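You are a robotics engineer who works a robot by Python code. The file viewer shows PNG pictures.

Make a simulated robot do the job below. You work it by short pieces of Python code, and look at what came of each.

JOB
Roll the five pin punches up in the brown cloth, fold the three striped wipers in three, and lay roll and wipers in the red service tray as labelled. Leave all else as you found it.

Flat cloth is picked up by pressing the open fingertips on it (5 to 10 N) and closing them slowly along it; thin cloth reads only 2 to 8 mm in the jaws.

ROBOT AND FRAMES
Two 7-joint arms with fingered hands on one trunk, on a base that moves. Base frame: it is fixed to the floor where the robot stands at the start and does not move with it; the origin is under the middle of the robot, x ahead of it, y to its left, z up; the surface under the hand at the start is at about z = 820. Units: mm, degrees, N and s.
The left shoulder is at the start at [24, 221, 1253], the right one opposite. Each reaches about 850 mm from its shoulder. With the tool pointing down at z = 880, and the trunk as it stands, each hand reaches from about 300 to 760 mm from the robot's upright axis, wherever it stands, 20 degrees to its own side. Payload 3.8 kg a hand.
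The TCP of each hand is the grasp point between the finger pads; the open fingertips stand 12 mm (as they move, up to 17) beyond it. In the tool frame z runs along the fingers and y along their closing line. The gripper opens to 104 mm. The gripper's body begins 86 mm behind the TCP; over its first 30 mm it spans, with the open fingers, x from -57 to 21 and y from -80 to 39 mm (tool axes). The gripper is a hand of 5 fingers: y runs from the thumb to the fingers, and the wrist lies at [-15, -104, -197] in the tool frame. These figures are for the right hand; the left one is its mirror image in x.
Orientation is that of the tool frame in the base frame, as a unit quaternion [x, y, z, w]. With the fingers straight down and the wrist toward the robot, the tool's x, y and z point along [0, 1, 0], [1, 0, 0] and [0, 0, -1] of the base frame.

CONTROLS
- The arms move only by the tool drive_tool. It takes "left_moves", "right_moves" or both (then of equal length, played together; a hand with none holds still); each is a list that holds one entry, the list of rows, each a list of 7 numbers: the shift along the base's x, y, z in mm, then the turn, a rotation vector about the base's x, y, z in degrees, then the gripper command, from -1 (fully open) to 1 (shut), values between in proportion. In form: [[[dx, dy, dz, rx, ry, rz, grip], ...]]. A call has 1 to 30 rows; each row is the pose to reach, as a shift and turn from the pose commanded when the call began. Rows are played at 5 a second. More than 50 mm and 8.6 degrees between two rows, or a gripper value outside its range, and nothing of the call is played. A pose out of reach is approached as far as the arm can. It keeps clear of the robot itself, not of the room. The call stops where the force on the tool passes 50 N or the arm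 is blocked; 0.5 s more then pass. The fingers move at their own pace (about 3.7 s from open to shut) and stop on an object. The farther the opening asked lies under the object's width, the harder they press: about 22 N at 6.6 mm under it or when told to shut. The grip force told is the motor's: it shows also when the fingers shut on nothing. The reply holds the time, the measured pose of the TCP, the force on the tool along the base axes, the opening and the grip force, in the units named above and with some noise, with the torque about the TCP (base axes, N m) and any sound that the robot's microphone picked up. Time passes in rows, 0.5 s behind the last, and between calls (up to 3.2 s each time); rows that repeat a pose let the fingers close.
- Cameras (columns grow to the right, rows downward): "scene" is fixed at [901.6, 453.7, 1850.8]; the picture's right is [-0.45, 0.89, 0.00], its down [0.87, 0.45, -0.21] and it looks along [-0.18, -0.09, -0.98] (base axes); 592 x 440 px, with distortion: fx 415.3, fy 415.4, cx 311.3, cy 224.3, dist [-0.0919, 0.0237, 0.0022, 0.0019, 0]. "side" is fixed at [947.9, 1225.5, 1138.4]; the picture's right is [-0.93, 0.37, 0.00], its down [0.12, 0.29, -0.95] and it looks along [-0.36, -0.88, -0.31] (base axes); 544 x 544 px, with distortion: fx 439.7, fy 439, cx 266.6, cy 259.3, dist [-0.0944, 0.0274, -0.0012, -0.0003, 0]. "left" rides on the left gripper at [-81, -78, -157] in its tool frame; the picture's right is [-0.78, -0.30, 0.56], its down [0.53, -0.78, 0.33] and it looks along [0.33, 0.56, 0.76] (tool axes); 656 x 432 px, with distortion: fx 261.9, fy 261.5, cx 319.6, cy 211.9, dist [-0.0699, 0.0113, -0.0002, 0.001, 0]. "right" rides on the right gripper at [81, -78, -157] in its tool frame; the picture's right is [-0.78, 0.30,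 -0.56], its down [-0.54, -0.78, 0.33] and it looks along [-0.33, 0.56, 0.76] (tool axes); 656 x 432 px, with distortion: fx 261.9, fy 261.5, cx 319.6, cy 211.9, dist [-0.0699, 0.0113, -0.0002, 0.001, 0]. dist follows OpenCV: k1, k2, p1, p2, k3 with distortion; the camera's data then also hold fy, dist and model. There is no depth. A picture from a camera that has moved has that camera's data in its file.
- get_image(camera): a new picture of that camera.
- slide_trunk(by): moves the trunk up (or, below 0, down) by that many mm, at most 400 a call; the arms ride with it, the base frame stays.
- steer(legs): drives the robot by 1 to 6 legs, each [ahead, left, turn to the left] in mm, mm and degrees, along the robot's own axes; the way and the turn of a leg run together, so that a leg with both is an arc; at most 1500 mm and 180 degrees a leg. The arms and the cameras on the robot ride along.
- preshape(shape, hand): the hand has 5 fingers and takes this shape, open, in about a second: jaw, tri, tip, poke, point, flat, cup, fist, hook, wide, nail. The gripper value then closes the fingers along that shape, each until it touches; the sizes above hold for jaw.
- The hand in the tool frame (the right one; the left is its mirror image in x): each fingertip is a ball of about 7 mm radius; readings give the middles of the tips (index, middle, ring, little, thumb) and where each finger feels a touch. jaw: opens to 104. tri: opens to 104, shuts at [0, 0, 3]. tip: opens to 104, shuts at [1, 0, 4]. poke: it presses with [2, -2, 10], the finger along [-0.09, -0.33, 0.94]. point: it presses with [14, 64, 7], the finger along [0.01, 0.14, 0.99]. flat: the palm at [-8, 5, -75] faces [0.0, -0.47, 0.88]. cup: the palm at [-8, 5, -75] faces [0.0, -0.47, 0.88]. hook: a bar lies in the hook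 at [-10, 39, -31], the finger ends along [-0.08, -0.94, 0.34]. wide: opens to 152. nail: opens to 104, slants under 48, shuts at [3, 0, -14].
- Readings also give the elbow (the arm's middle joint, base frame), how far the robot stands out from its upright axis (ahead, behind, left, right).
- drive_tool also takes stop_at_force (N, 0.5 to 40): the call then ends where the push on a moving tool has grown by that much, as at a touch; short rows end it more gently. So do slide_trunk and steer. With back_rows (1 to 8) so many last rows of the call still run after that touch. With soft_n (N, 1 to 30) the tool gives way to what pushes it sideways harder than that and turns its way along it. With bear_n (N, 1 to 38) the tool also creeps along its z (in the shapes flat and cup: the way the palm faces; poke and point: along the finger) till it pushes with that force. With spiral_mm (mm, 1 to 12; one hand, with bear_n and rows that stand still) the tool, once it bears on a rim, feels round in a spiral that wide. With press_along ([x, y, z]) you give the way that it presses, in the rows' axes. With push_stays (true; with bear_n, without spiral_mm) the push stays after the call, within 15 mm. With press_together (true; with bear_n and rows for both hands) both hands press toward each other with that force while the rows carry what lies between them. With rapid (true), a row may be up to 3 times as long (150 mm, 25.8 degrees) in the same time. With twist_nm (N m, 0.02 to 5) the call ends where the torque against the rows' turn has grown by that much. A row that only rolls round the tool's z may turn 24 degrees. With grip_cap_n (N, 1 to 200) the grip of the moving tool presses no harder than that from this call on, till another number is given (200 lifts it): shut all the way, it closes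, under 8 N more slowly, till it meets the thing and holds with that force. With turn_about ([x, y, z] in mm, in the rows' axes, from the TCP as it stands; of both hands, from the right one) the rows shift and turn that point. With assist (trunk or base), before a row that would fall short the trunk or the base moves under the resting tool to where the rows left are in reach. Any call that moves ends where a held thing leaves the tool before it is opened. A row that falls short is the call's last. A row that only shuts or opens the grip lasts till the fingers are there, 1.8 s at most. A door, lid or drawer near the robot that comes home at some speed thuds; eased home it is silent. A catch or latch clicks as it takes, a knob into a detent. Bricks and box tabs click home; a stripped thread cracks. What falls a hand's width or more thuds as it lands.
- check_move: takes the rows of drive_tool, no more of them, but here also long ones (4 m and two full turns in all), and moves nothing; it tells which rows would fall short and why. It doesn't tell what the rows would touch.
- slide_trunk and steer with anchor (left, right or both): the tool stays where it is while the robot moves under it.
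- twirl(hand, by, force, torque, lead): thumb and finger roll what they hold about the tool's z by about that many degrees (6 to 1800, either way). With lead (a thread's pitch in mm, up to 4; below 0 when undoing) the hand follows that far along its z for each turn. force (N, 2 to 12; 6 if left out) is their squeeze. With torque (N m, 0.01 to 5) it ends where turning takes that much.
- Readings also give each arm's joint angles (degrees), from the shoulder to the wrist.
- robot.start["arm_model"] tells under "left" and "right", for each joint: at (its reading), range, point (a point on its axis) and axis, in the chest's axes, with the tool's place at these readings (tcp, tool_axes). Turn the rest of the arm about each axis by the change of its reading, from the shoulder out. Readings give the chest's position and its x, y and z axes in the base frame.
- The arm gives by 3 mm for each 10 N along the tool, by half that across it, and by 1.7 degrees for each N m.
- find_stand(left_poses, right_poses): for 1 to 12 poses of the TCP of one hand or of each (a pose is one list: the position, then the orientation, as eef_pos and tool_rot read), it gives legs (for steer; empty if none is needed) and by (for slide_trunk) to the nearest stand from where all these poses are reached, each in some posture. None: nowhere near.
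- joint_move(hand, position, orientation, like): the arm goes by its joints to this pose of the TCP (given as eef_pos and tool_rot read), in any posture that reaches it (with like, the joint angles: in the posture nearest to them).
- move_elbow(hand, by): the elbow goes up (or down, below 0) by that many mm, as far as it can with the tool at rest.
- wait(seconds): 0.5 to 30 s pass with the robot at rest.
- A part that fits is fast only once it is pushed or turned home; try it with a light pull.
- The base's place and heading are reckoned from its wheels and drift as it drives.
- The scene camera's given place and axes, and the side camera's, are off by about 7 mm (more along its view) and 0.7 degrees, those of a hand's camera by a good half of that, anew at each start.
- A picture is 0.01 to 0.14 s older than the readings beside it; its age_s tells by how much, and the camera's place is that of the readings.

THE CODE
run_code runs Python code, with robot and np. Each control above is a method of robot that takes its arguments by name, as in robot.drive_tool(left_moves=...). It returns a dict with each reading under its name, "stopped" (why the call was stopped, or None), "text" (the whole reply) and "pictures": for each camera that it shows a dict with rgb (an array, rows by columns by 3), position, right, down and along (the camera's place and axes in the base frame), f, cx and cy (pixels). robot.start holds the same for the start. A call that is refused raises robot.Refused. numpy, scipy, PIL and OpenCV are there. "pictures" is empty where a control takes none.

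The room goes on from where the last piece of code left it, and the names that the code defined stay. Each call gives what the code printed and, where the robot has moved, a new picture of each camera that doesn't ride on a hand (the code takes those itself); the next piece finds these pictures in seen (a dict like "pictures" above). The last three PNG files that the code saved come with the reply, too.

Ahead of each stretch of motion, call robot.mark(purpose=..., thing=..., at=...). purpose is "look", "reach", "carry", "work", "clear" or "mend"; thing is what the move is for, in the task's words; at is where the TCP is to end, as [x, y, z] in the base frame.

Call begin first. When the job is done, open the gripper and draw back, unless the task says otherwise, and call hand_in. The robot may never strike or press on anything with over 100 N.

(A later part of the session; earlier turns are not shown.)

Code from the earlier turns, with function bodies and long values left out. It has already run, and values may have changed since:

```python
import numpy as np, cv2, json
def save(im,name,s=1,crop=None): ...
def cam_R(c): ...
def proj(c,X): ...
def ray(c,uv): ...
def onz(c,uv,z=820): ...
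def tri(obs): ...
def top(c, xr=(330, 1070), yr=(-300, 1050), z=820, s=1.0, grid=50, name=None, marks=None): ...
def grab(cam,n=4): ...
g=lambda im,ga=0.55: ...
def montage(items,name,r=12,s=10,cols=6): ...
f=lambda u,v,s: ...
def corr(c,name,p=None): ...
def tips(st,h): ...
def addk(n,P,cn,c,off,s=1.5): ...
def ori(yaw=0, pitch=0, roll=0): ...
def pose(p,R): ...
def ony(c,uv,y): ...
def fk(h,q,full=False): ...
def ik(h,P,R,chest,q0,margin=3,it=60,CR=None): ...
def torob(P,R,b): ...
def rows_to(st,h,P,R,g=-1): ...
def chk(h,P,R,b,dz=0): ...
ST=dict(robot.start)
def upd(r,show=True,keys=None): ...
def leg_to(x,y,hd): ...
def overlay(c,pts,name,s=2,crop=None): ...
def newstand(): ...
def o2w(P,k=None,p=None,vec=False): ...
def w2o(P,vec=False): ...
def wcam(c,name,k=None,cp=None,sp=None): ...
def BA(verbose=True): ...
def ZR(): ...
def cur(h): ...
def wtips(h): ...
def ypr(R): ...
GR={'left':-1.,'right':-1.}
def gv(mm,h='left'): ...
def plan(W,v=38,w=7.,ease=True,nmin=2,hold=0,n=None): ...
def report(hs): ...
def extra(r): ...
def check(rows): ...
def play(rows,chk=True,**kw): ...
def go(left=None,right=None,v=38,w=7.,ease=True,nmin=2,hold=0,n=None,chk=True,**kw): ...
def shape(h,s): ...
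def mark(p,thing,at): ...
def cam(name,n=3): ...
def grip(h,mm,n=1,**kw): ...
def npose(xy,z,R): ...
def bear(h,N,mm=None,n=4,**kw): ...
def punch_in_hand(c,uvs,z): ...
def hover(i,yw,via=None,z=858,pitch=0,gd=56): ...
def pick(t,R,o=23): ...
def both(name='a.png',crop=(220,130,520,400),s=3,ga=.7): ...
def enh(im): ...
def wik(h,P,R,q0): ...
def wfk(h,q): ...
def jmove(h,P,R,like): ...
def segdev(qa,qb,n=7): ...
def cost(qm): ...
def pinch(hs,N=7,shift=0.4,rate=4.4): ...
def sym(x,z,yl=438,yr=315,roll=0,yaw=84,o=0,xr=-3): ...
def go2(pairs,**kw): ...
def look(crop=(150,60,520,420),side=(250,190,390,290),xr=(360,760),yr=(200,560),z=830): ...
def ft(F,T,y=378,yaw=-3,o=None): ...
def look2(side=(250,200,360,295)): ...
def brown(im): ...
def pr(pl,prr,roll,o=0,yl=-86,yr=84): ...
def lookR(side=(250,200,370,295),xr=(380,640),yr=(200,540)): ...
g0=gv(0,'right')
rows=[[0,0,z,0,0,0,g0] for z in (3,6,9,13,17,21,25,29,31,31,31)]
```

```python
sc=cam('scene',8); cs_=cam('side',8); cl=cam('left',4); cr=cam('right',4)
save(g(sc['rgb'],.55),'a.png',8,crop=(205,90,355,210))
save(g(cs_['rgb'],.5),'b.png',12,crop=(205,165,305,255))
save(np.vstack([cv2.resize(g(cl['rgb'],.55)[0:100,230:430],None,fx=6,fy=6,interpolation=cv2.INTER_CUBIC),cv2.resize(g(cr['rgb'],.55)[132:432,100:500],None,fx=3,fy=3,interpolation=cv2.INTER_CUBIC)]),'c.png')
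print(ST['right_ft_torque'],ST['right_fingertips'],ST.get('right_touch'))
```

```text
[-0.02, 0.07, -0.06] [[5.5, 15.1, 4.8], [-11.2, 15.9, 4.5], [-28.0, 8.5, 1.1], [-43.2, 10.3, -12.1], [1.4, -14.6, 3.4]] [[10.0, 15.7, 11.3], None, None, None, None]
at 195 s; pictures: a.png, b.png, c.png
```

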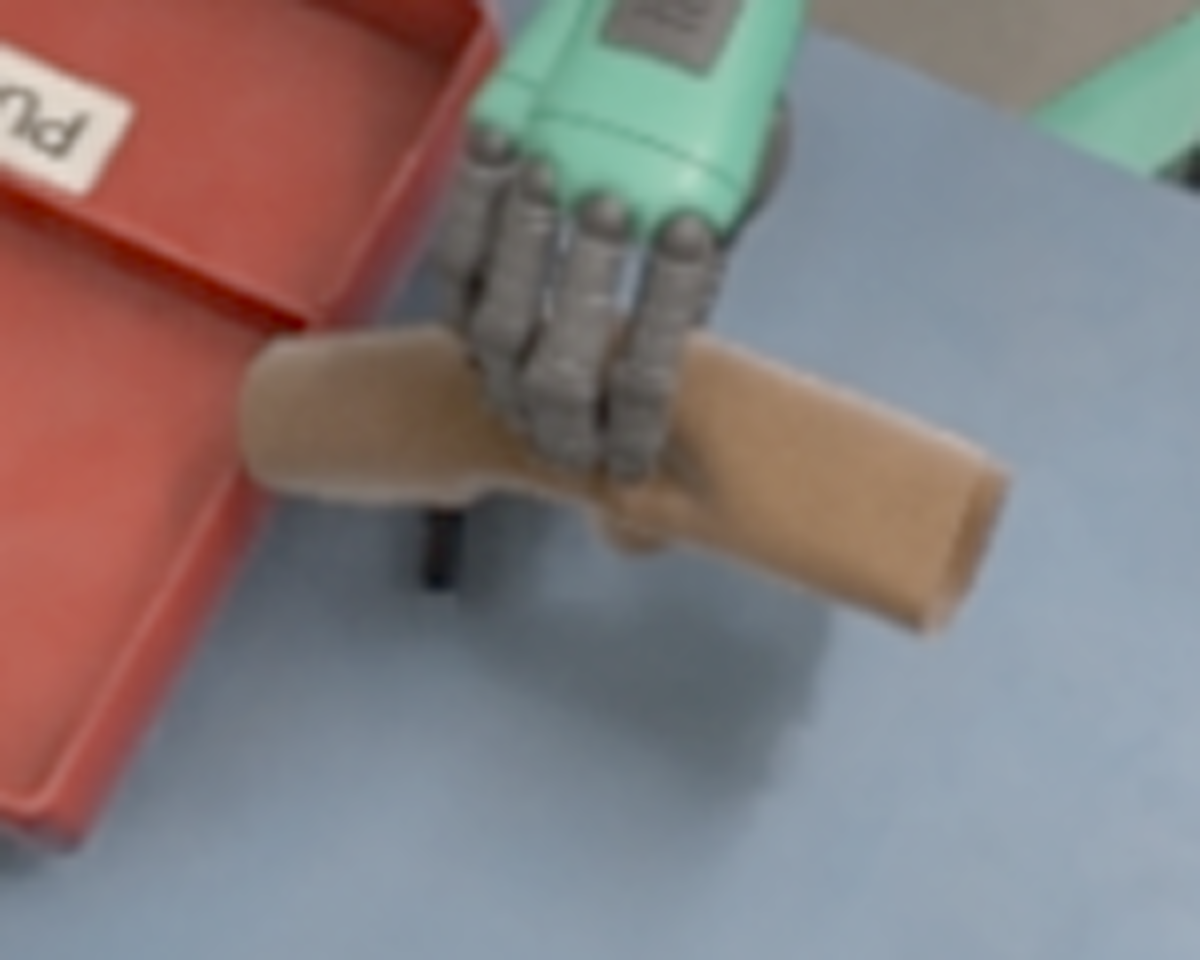

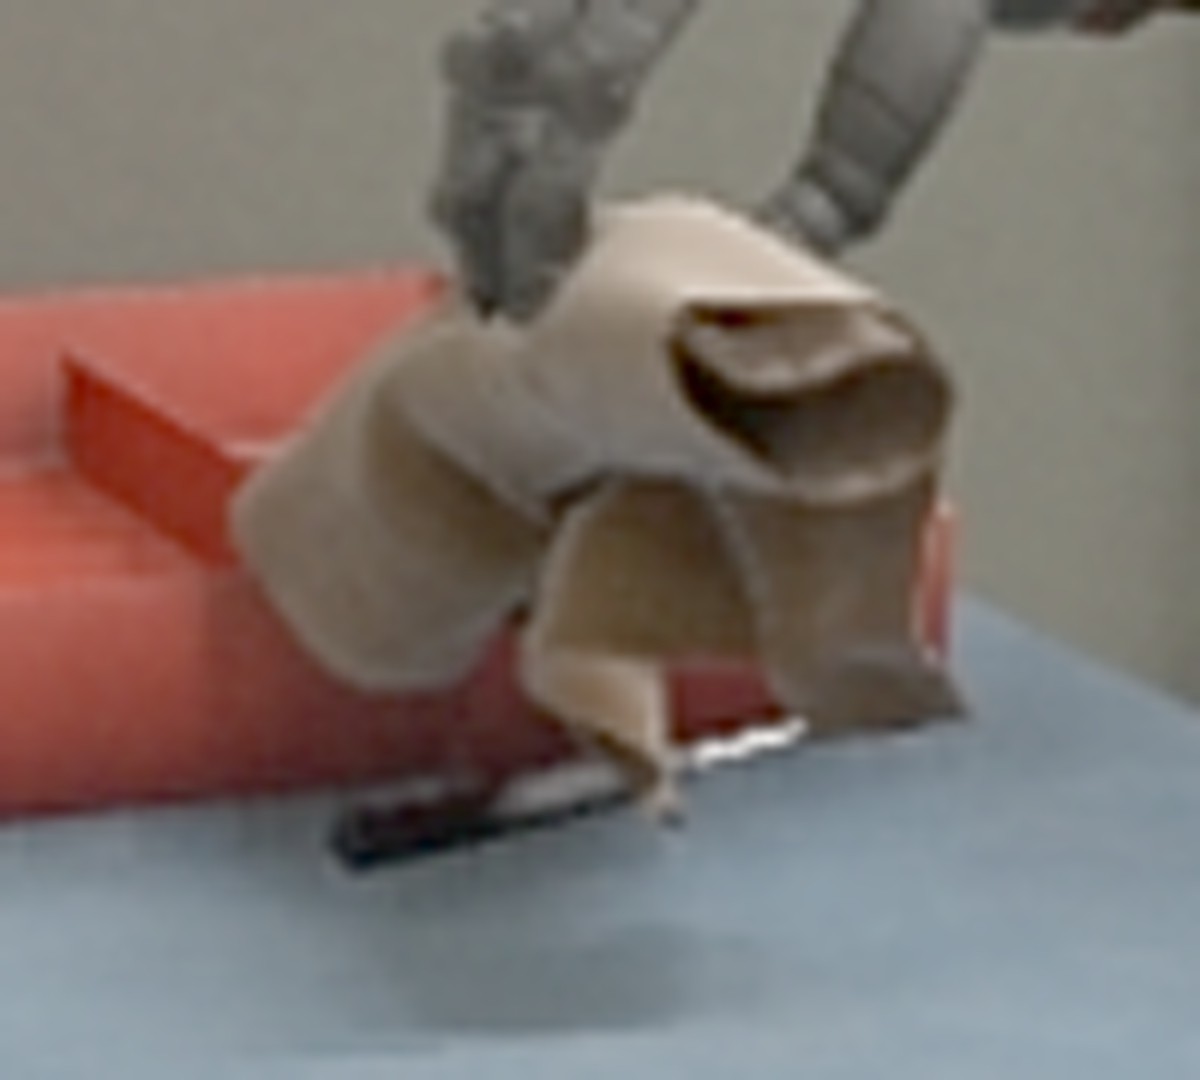

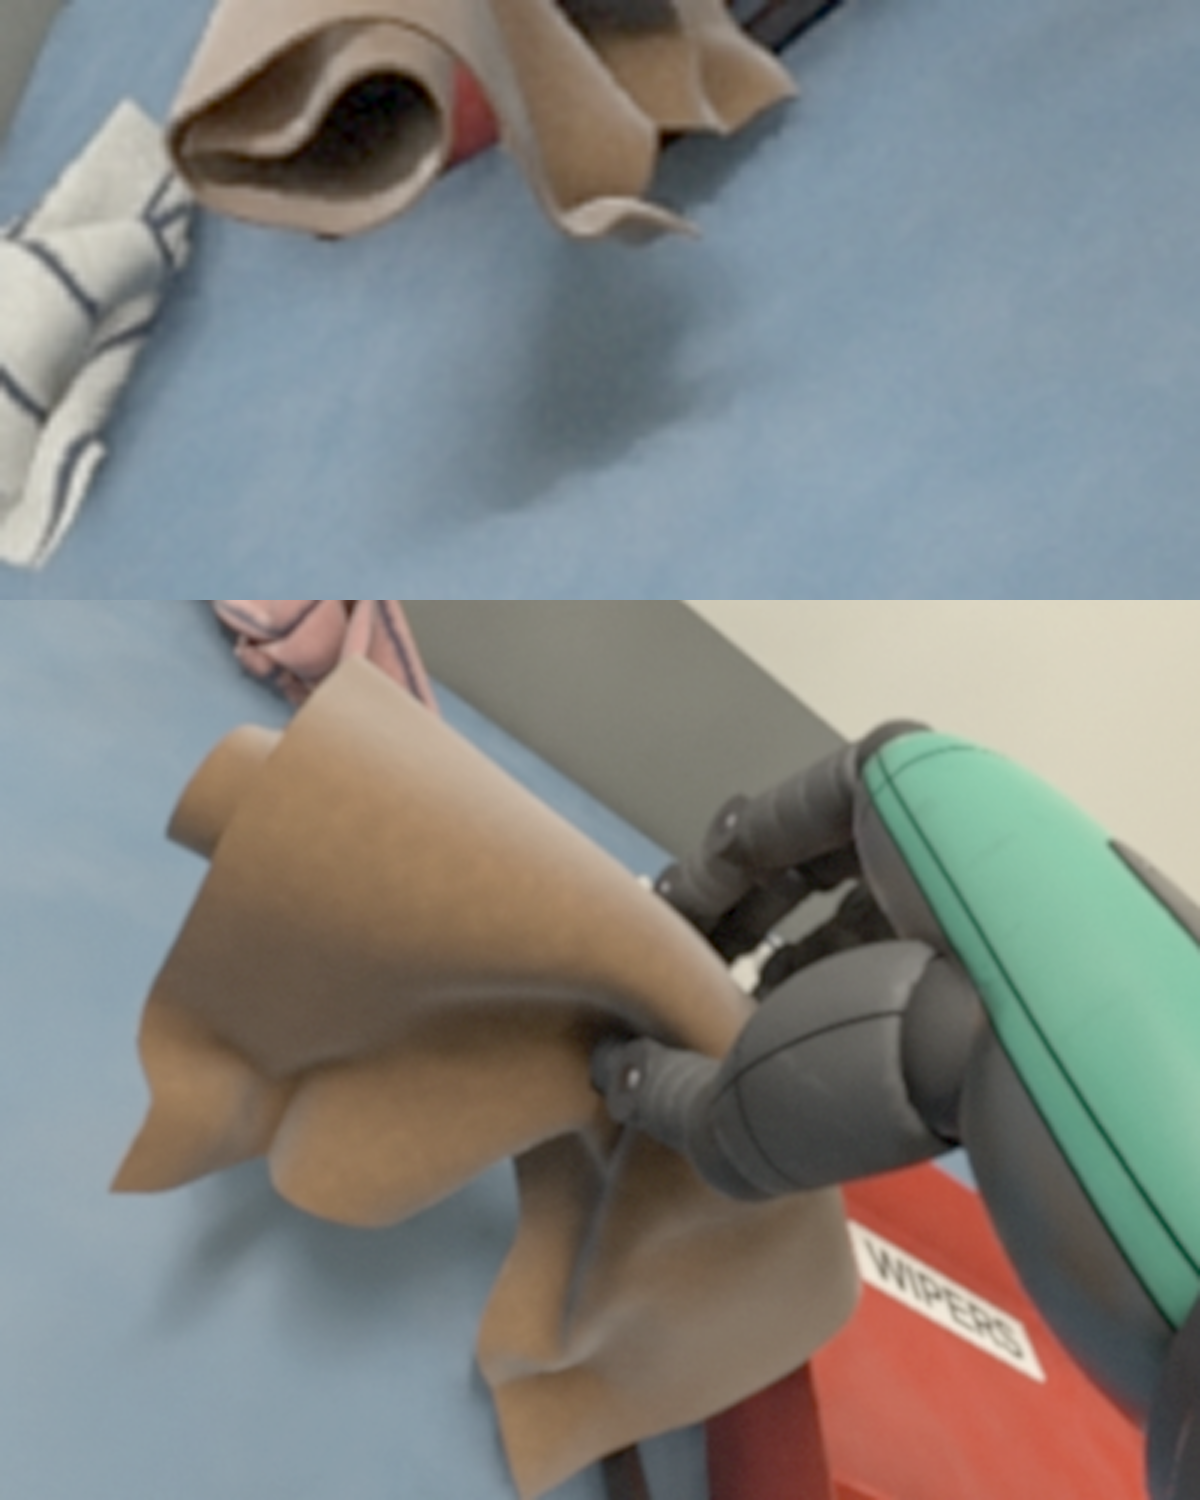

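```python
print('right end',tri([(sc,(235.6,141.3)),(cs_,(224.6,208.3))]))
print('bulge',tri([(sc,(205+635/8,90+530/8)),(cs_,(205+400/12,165+370/12))]))
print('left end',tri([(sc,(205+930/8,90+630/8)),(cs_,(205+675/12,165+340/12))]))
print('punch far end',onz(sc,(205+438/8,90+585/8),823),onz(cs_,(205+350/12,165+845/12),823), onz(cs_,(205+800/12,165+730/12),823))
print('right cam bar',onz(cr,(100+615/3,132+(1450-600)/3),823),onz(cr,(100+635/3,132+(1498-600)/3),823))
print('left cam bar',onz(cl,(230+760/6,35/6),823),onz(cl,(230+810/6,2/6),823))
cs_=cam('side',16)
save(g(cs_['rgb'],.4),'a.png',26,crop=(226,218,282,244))
save(g(cl['rgb'],.4),'b.png',12,crop=(310,0,400,50))
save(g(cr['rgb'],.4),'c.png',10,crop=(260,370,370,432))
```

```text
right end (array([606.9,  95.4, 883.2]), [array([-1.5,  1.9]), array([ 2.1, -0.5])])
bulge (array([611.1, 236.6, 942.7]), [array([-2.3,  2.8]), array([ 3.4, -0.9])])
left end (array([598.1, 330.7, 961.1]), [array([ 0.2, -0.2]), array([-0.3,  0.1])])
punch far end [608.7 160.8 823. ] [609.6 164.8 823. ] [479.1 108.2 823. ]
right cam bar [555.7 138.1 823. ] [544.7 129.9 823. ]
left cam bar [548.9 128.9 823. ] [532.2 126.  823. ]
at 195 s; pictures: a.png, b.png, c.png
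```

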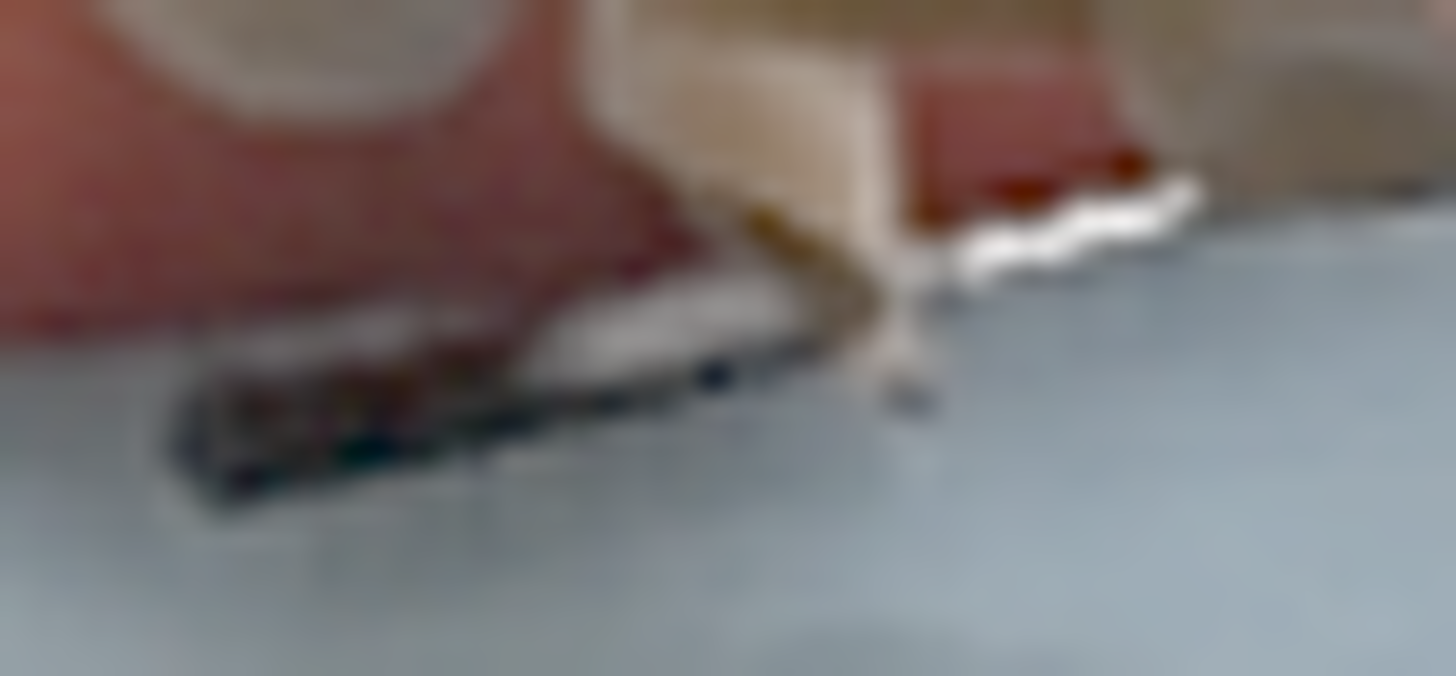

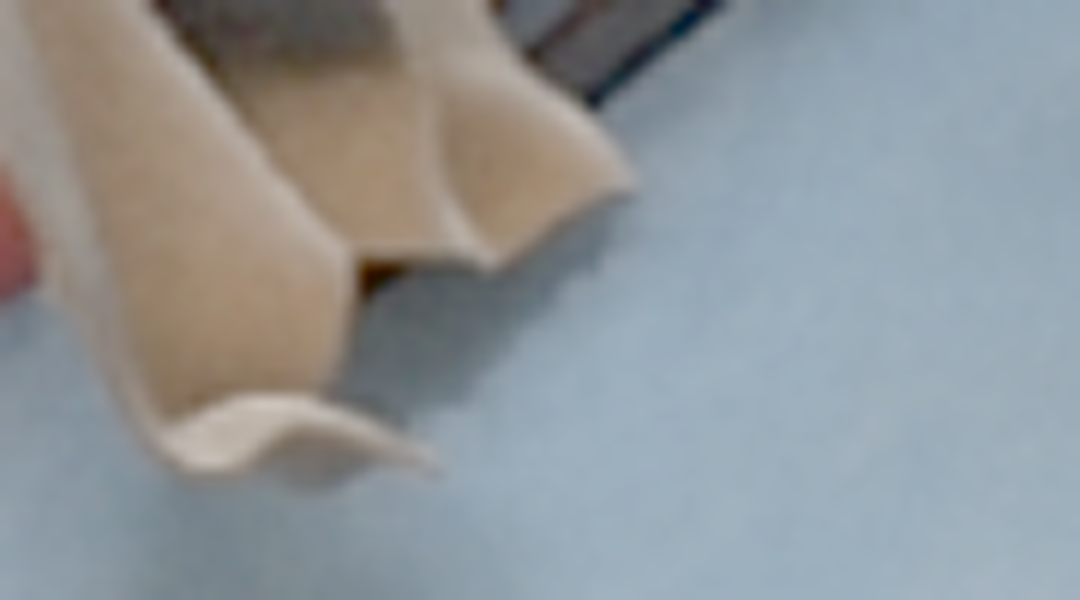

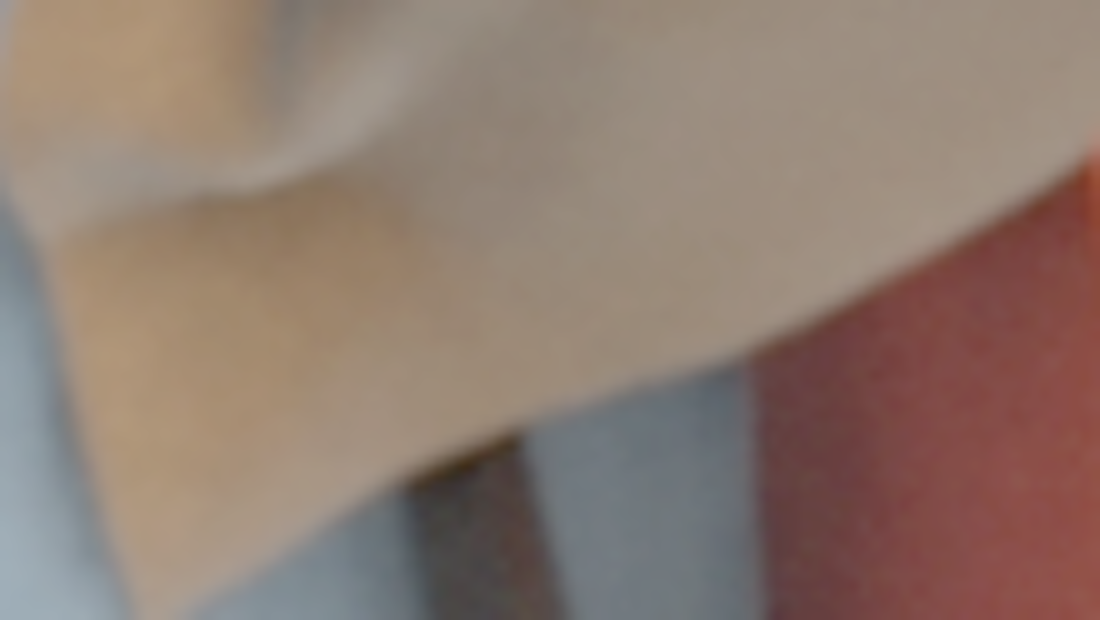

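```python
mark('mend','brown roll with the pin punches',[530,400,847])
W=[([576,252,940],ori(6,35,-12),None),([586,300,908],ori(5,35,-20),None),([603,385,898],ori(2,35,-14),None),([580,400,872],ori(0,35,-5),None),([530,400,847],ori(0,35,0),None)]
rows=plan({'right':W},v=17,w=4,hold=1); print(len(rows['right']),check(rows))
play(rows)
print(wtips('right'))
a,cs_,sc=lookR(side=(240,190,370,295),xr=(420,700),yr=(80,560))
```

```text
20 every row is in reach
  > right joints allow a turn about the tool's z of: [30.0, -310.0]
right W [530.1 400.7 851.8] ypr [-0.  35.6 -0.2] F [0.6, 0.1, 5.8] open 8.3 gf 17.8 q [2, 17, -60, 108, -61, -63, 77] elb [168.  96. 965.]
[[540.5 406.5 855.3]
 [541.2 389.8 857. ]
 [535.6 372.1 855.9]
 [529.8 358.4 866.5]
 [526.1 400.1 847.7]]
at 200 s; pictures: scene, side, a.png, c.png, b.png
```

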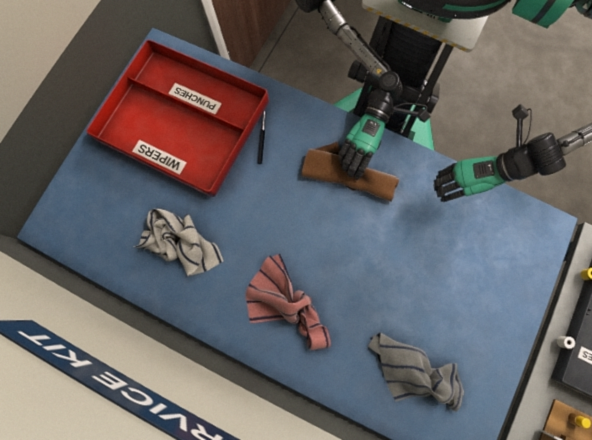

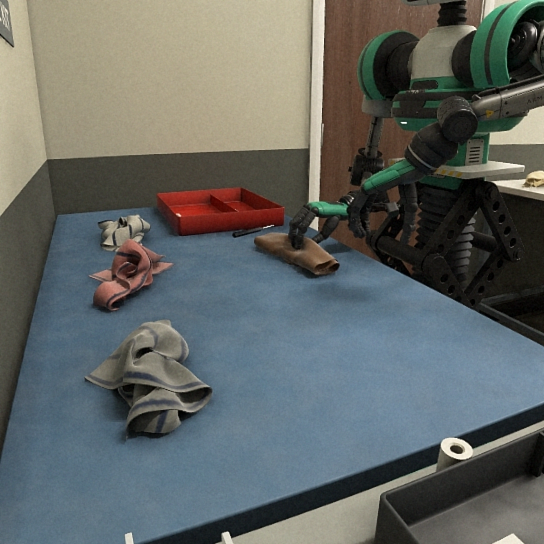

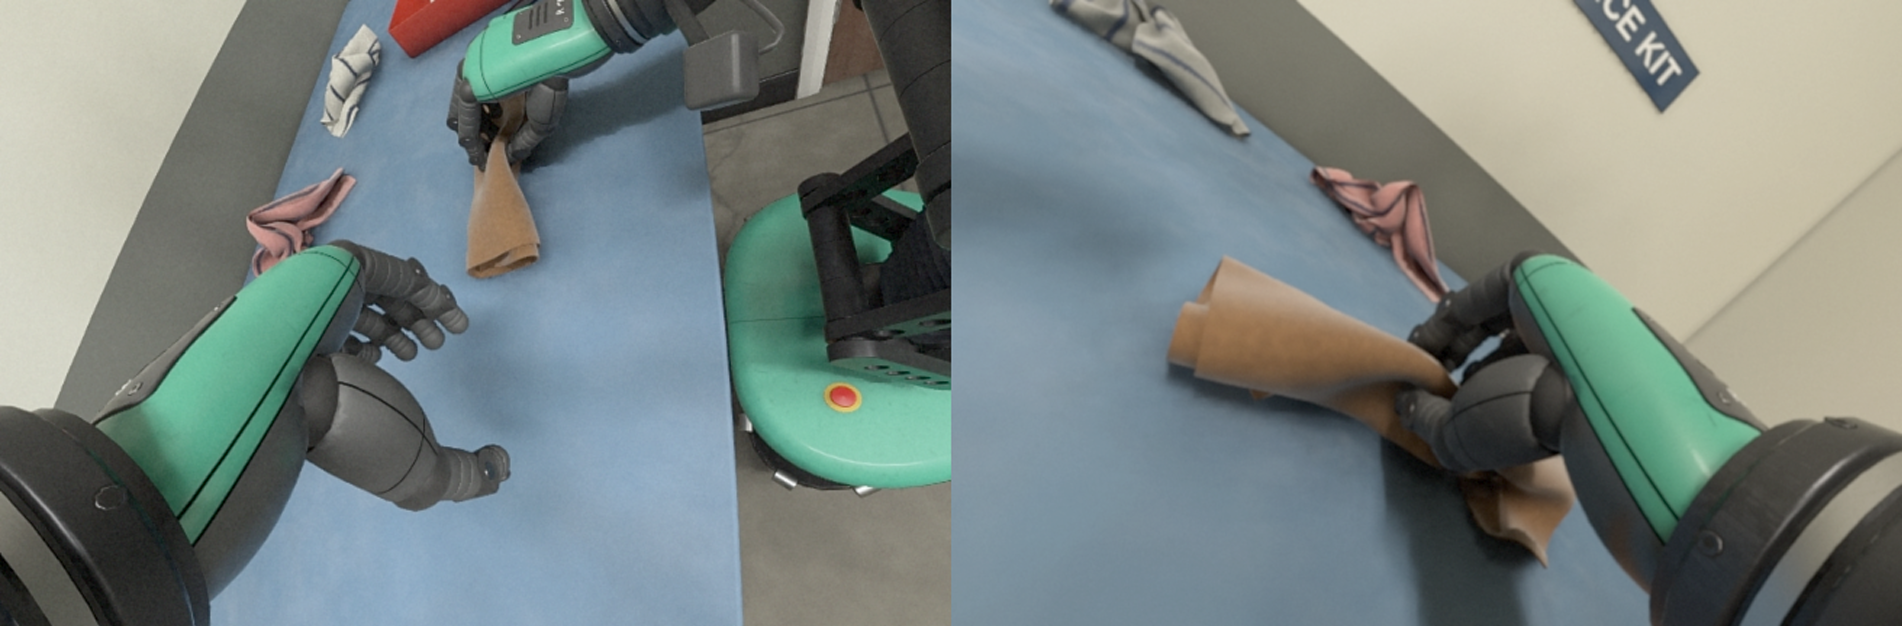

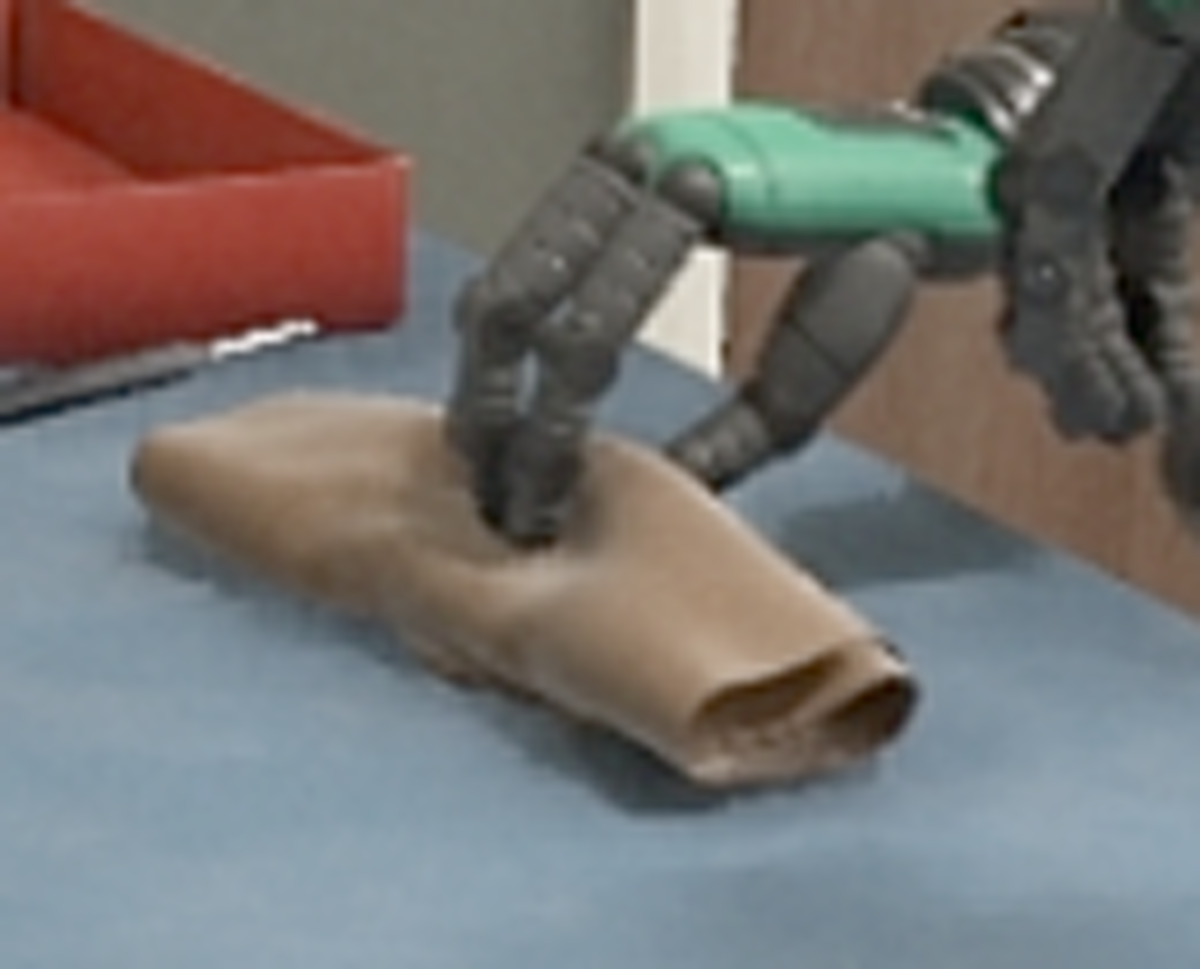

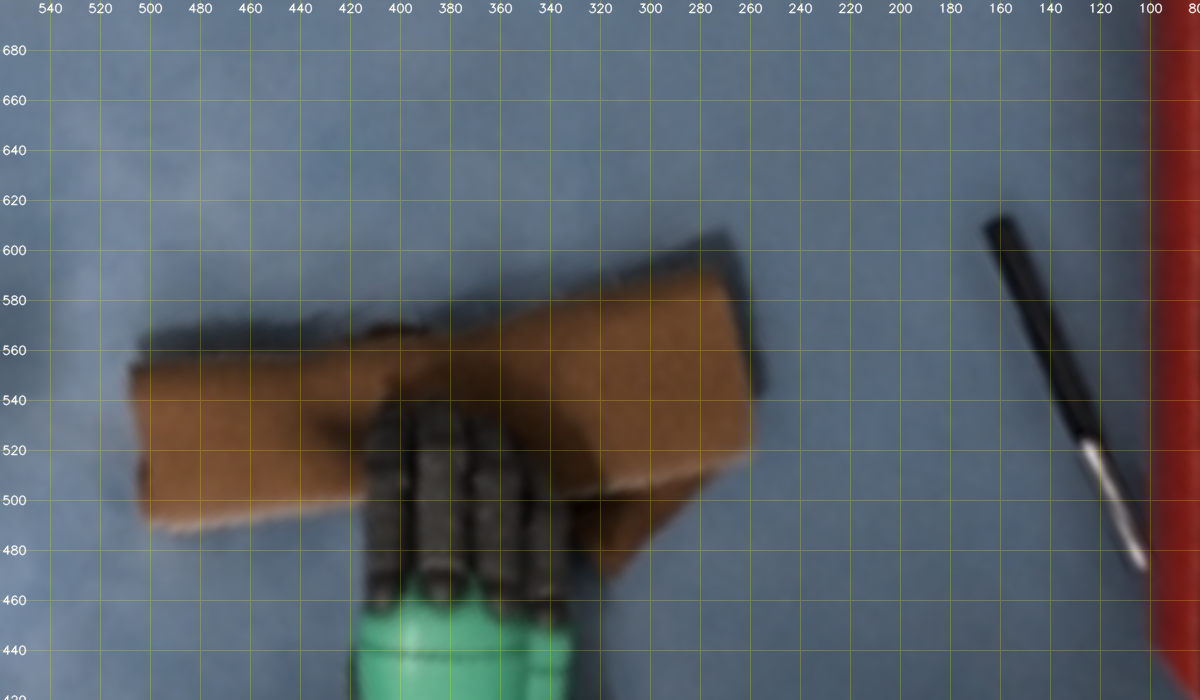

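```python
mark('mend','the pin punch that slid out',[590,190,885])
W=[([530,400,861],ori(0,33,0),26),([530,398,885],ori(2,28,0),42),([545,340,925],ori(22,24,0),42),([590,190,885],ori(70,25,0),42)]
rows=plan({'right':W},v=30,w=7); 
rows['right']=np.r_[[[0,0,5,0,0,0,gv(18,'right')],[0,0,8,0,0,0,gv(26,'right')],[0,0,11,0,0,0,gv(32,'right')]],rows['right']+[0,0,5,0,0,0,0]]
rows['right'][3:5,2]=np.maximum(rows['right'][3:5,2],[15,22]); rows['right'][3:,6]=gv(42,'right')
print(rows['right'][:8].round(1),check(rows))
play(rows)
a,cs_,sc=lookR(side=(240,190,370,295),xr=(420,700),yr=(80,560))
```

```text
[[  0.    0.    5.    0.    0.    0.    0.7]
 [  0.    0.    8.    0.    0.    0.    0.5]
 [  0.    0.   11.    0.    0.    0.    0.4]
 [ -0.1  -0.6  15.    0.2   2.2   0.    0.2]
 [ -0.1  -2.8  38.6  -0.    7.6   2.1   0.2]
 [  2.7 -14.9  57.3  -0.7   8.9   8.7   0.2]
 [  8.9 -37.   72.   -1.4  10.1  15.2   0.2]
 [ 15.4 -59.7  78.2  -2.1  11.4  21.7   0.2]] every row is in reach
  > right joints allow a turn about the tool's z of: [30.0, -130.0]
right W [590.5 189.6 885.7] ypr [69.6 24.6  0.2] F [0.2, 0.2, 0.3] open 42.1 gf 0.1 q [40, 64, -61, 93, 136, -41, -86] elb [ 261.  -96. 1140.]
at 204 s; pictures: scene, side, a.png, c.png, b.png
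```

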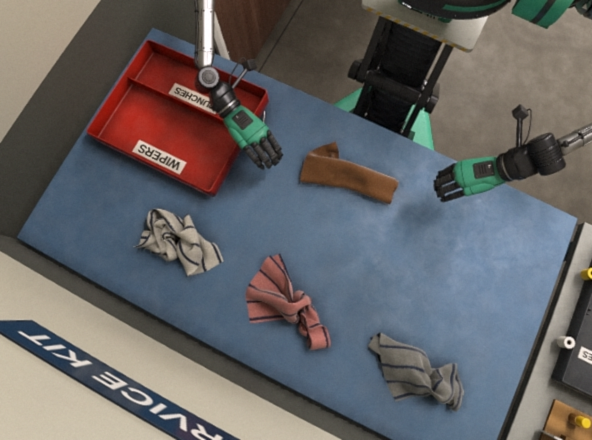

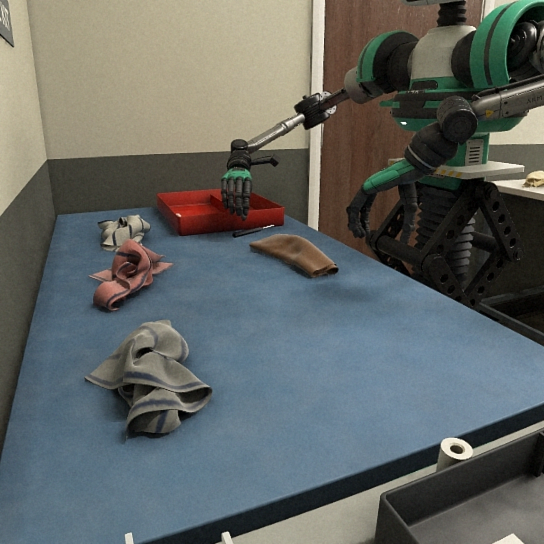

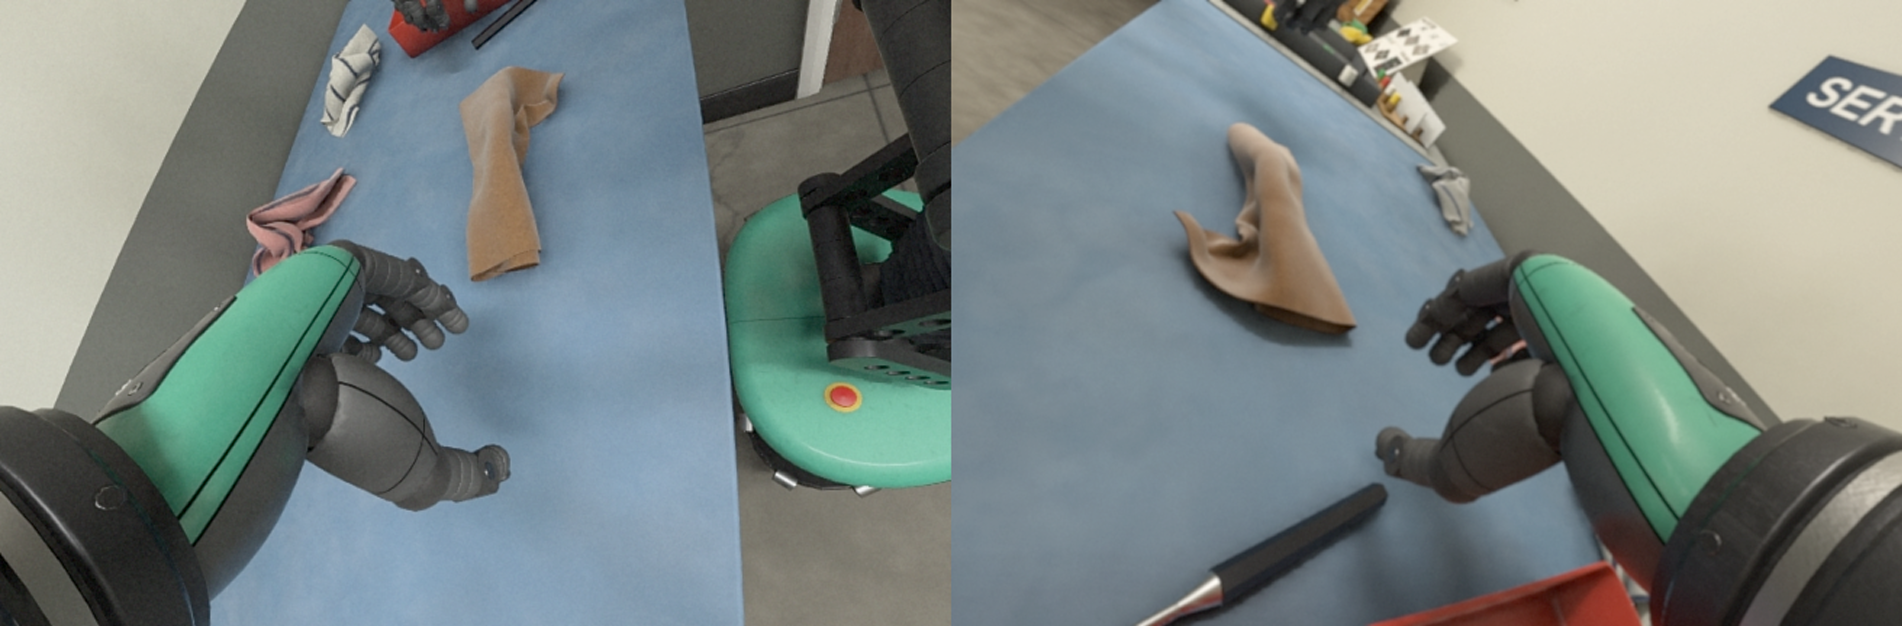

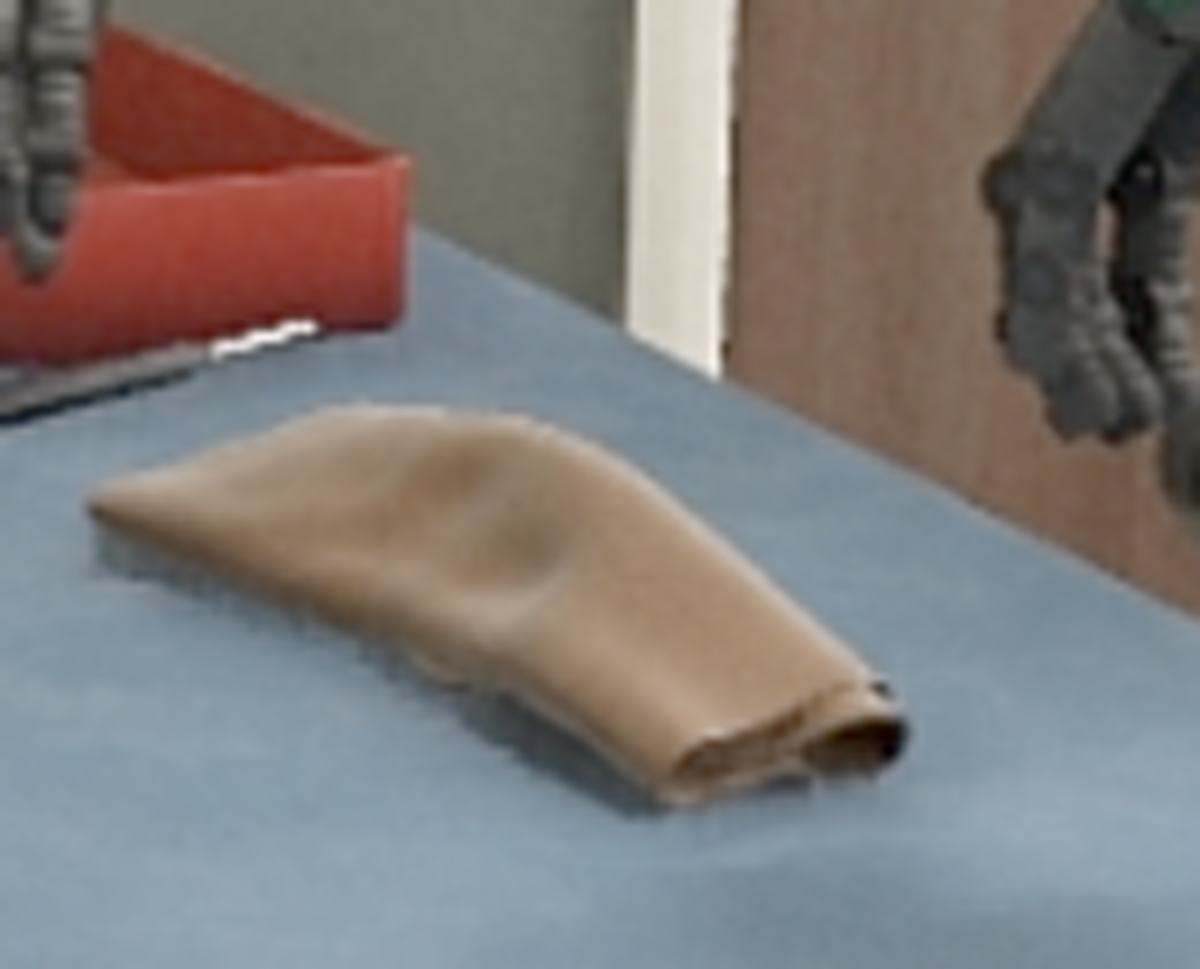

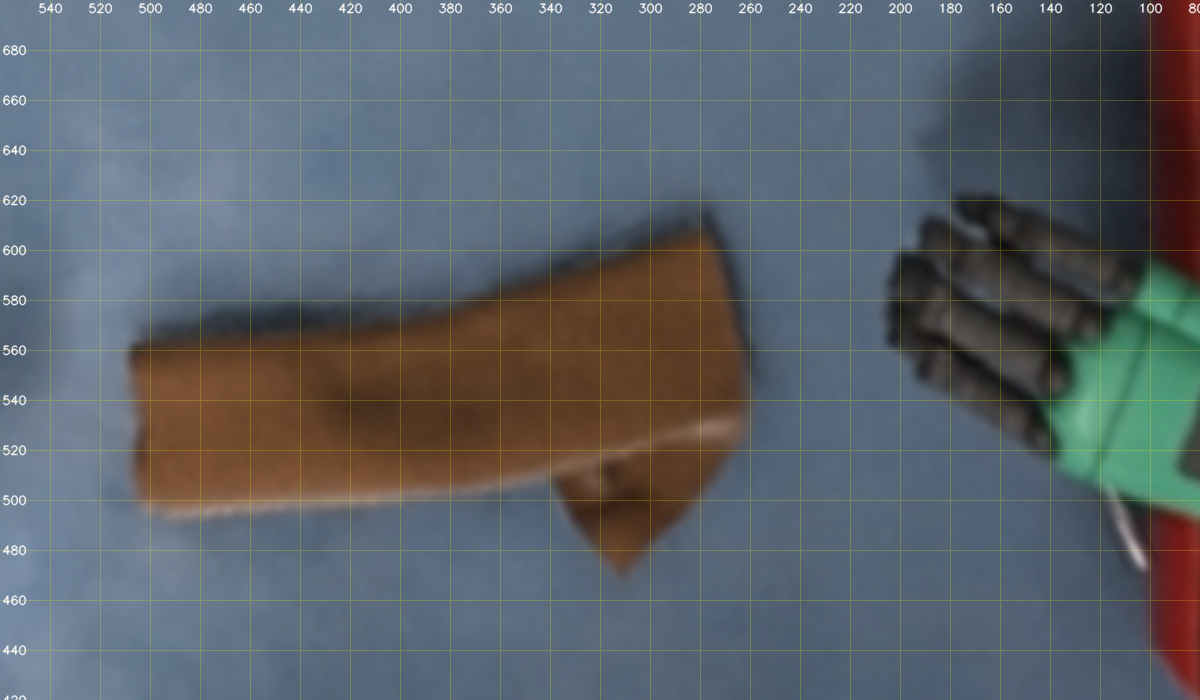

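```python
sc=cam('scene',8); cs_=cam('side',10); cl=cam('left',6); cr=cam('right',6)
save(g(cr['rgb'],.55),'a.png',7,crop=(140,70,300,250))
save(g(cl['rgb'],.55),'b.png',7,crop=(295,35,405,205))
save(g(cs_['rgb'],.5),'c.png',24,crop=(300,248,350,286))
cr0,cl0,cs0,sc0=cr,cl,cs_,sc
```

```text
at 204 s; pictures: a.png, b.png, c.png
```

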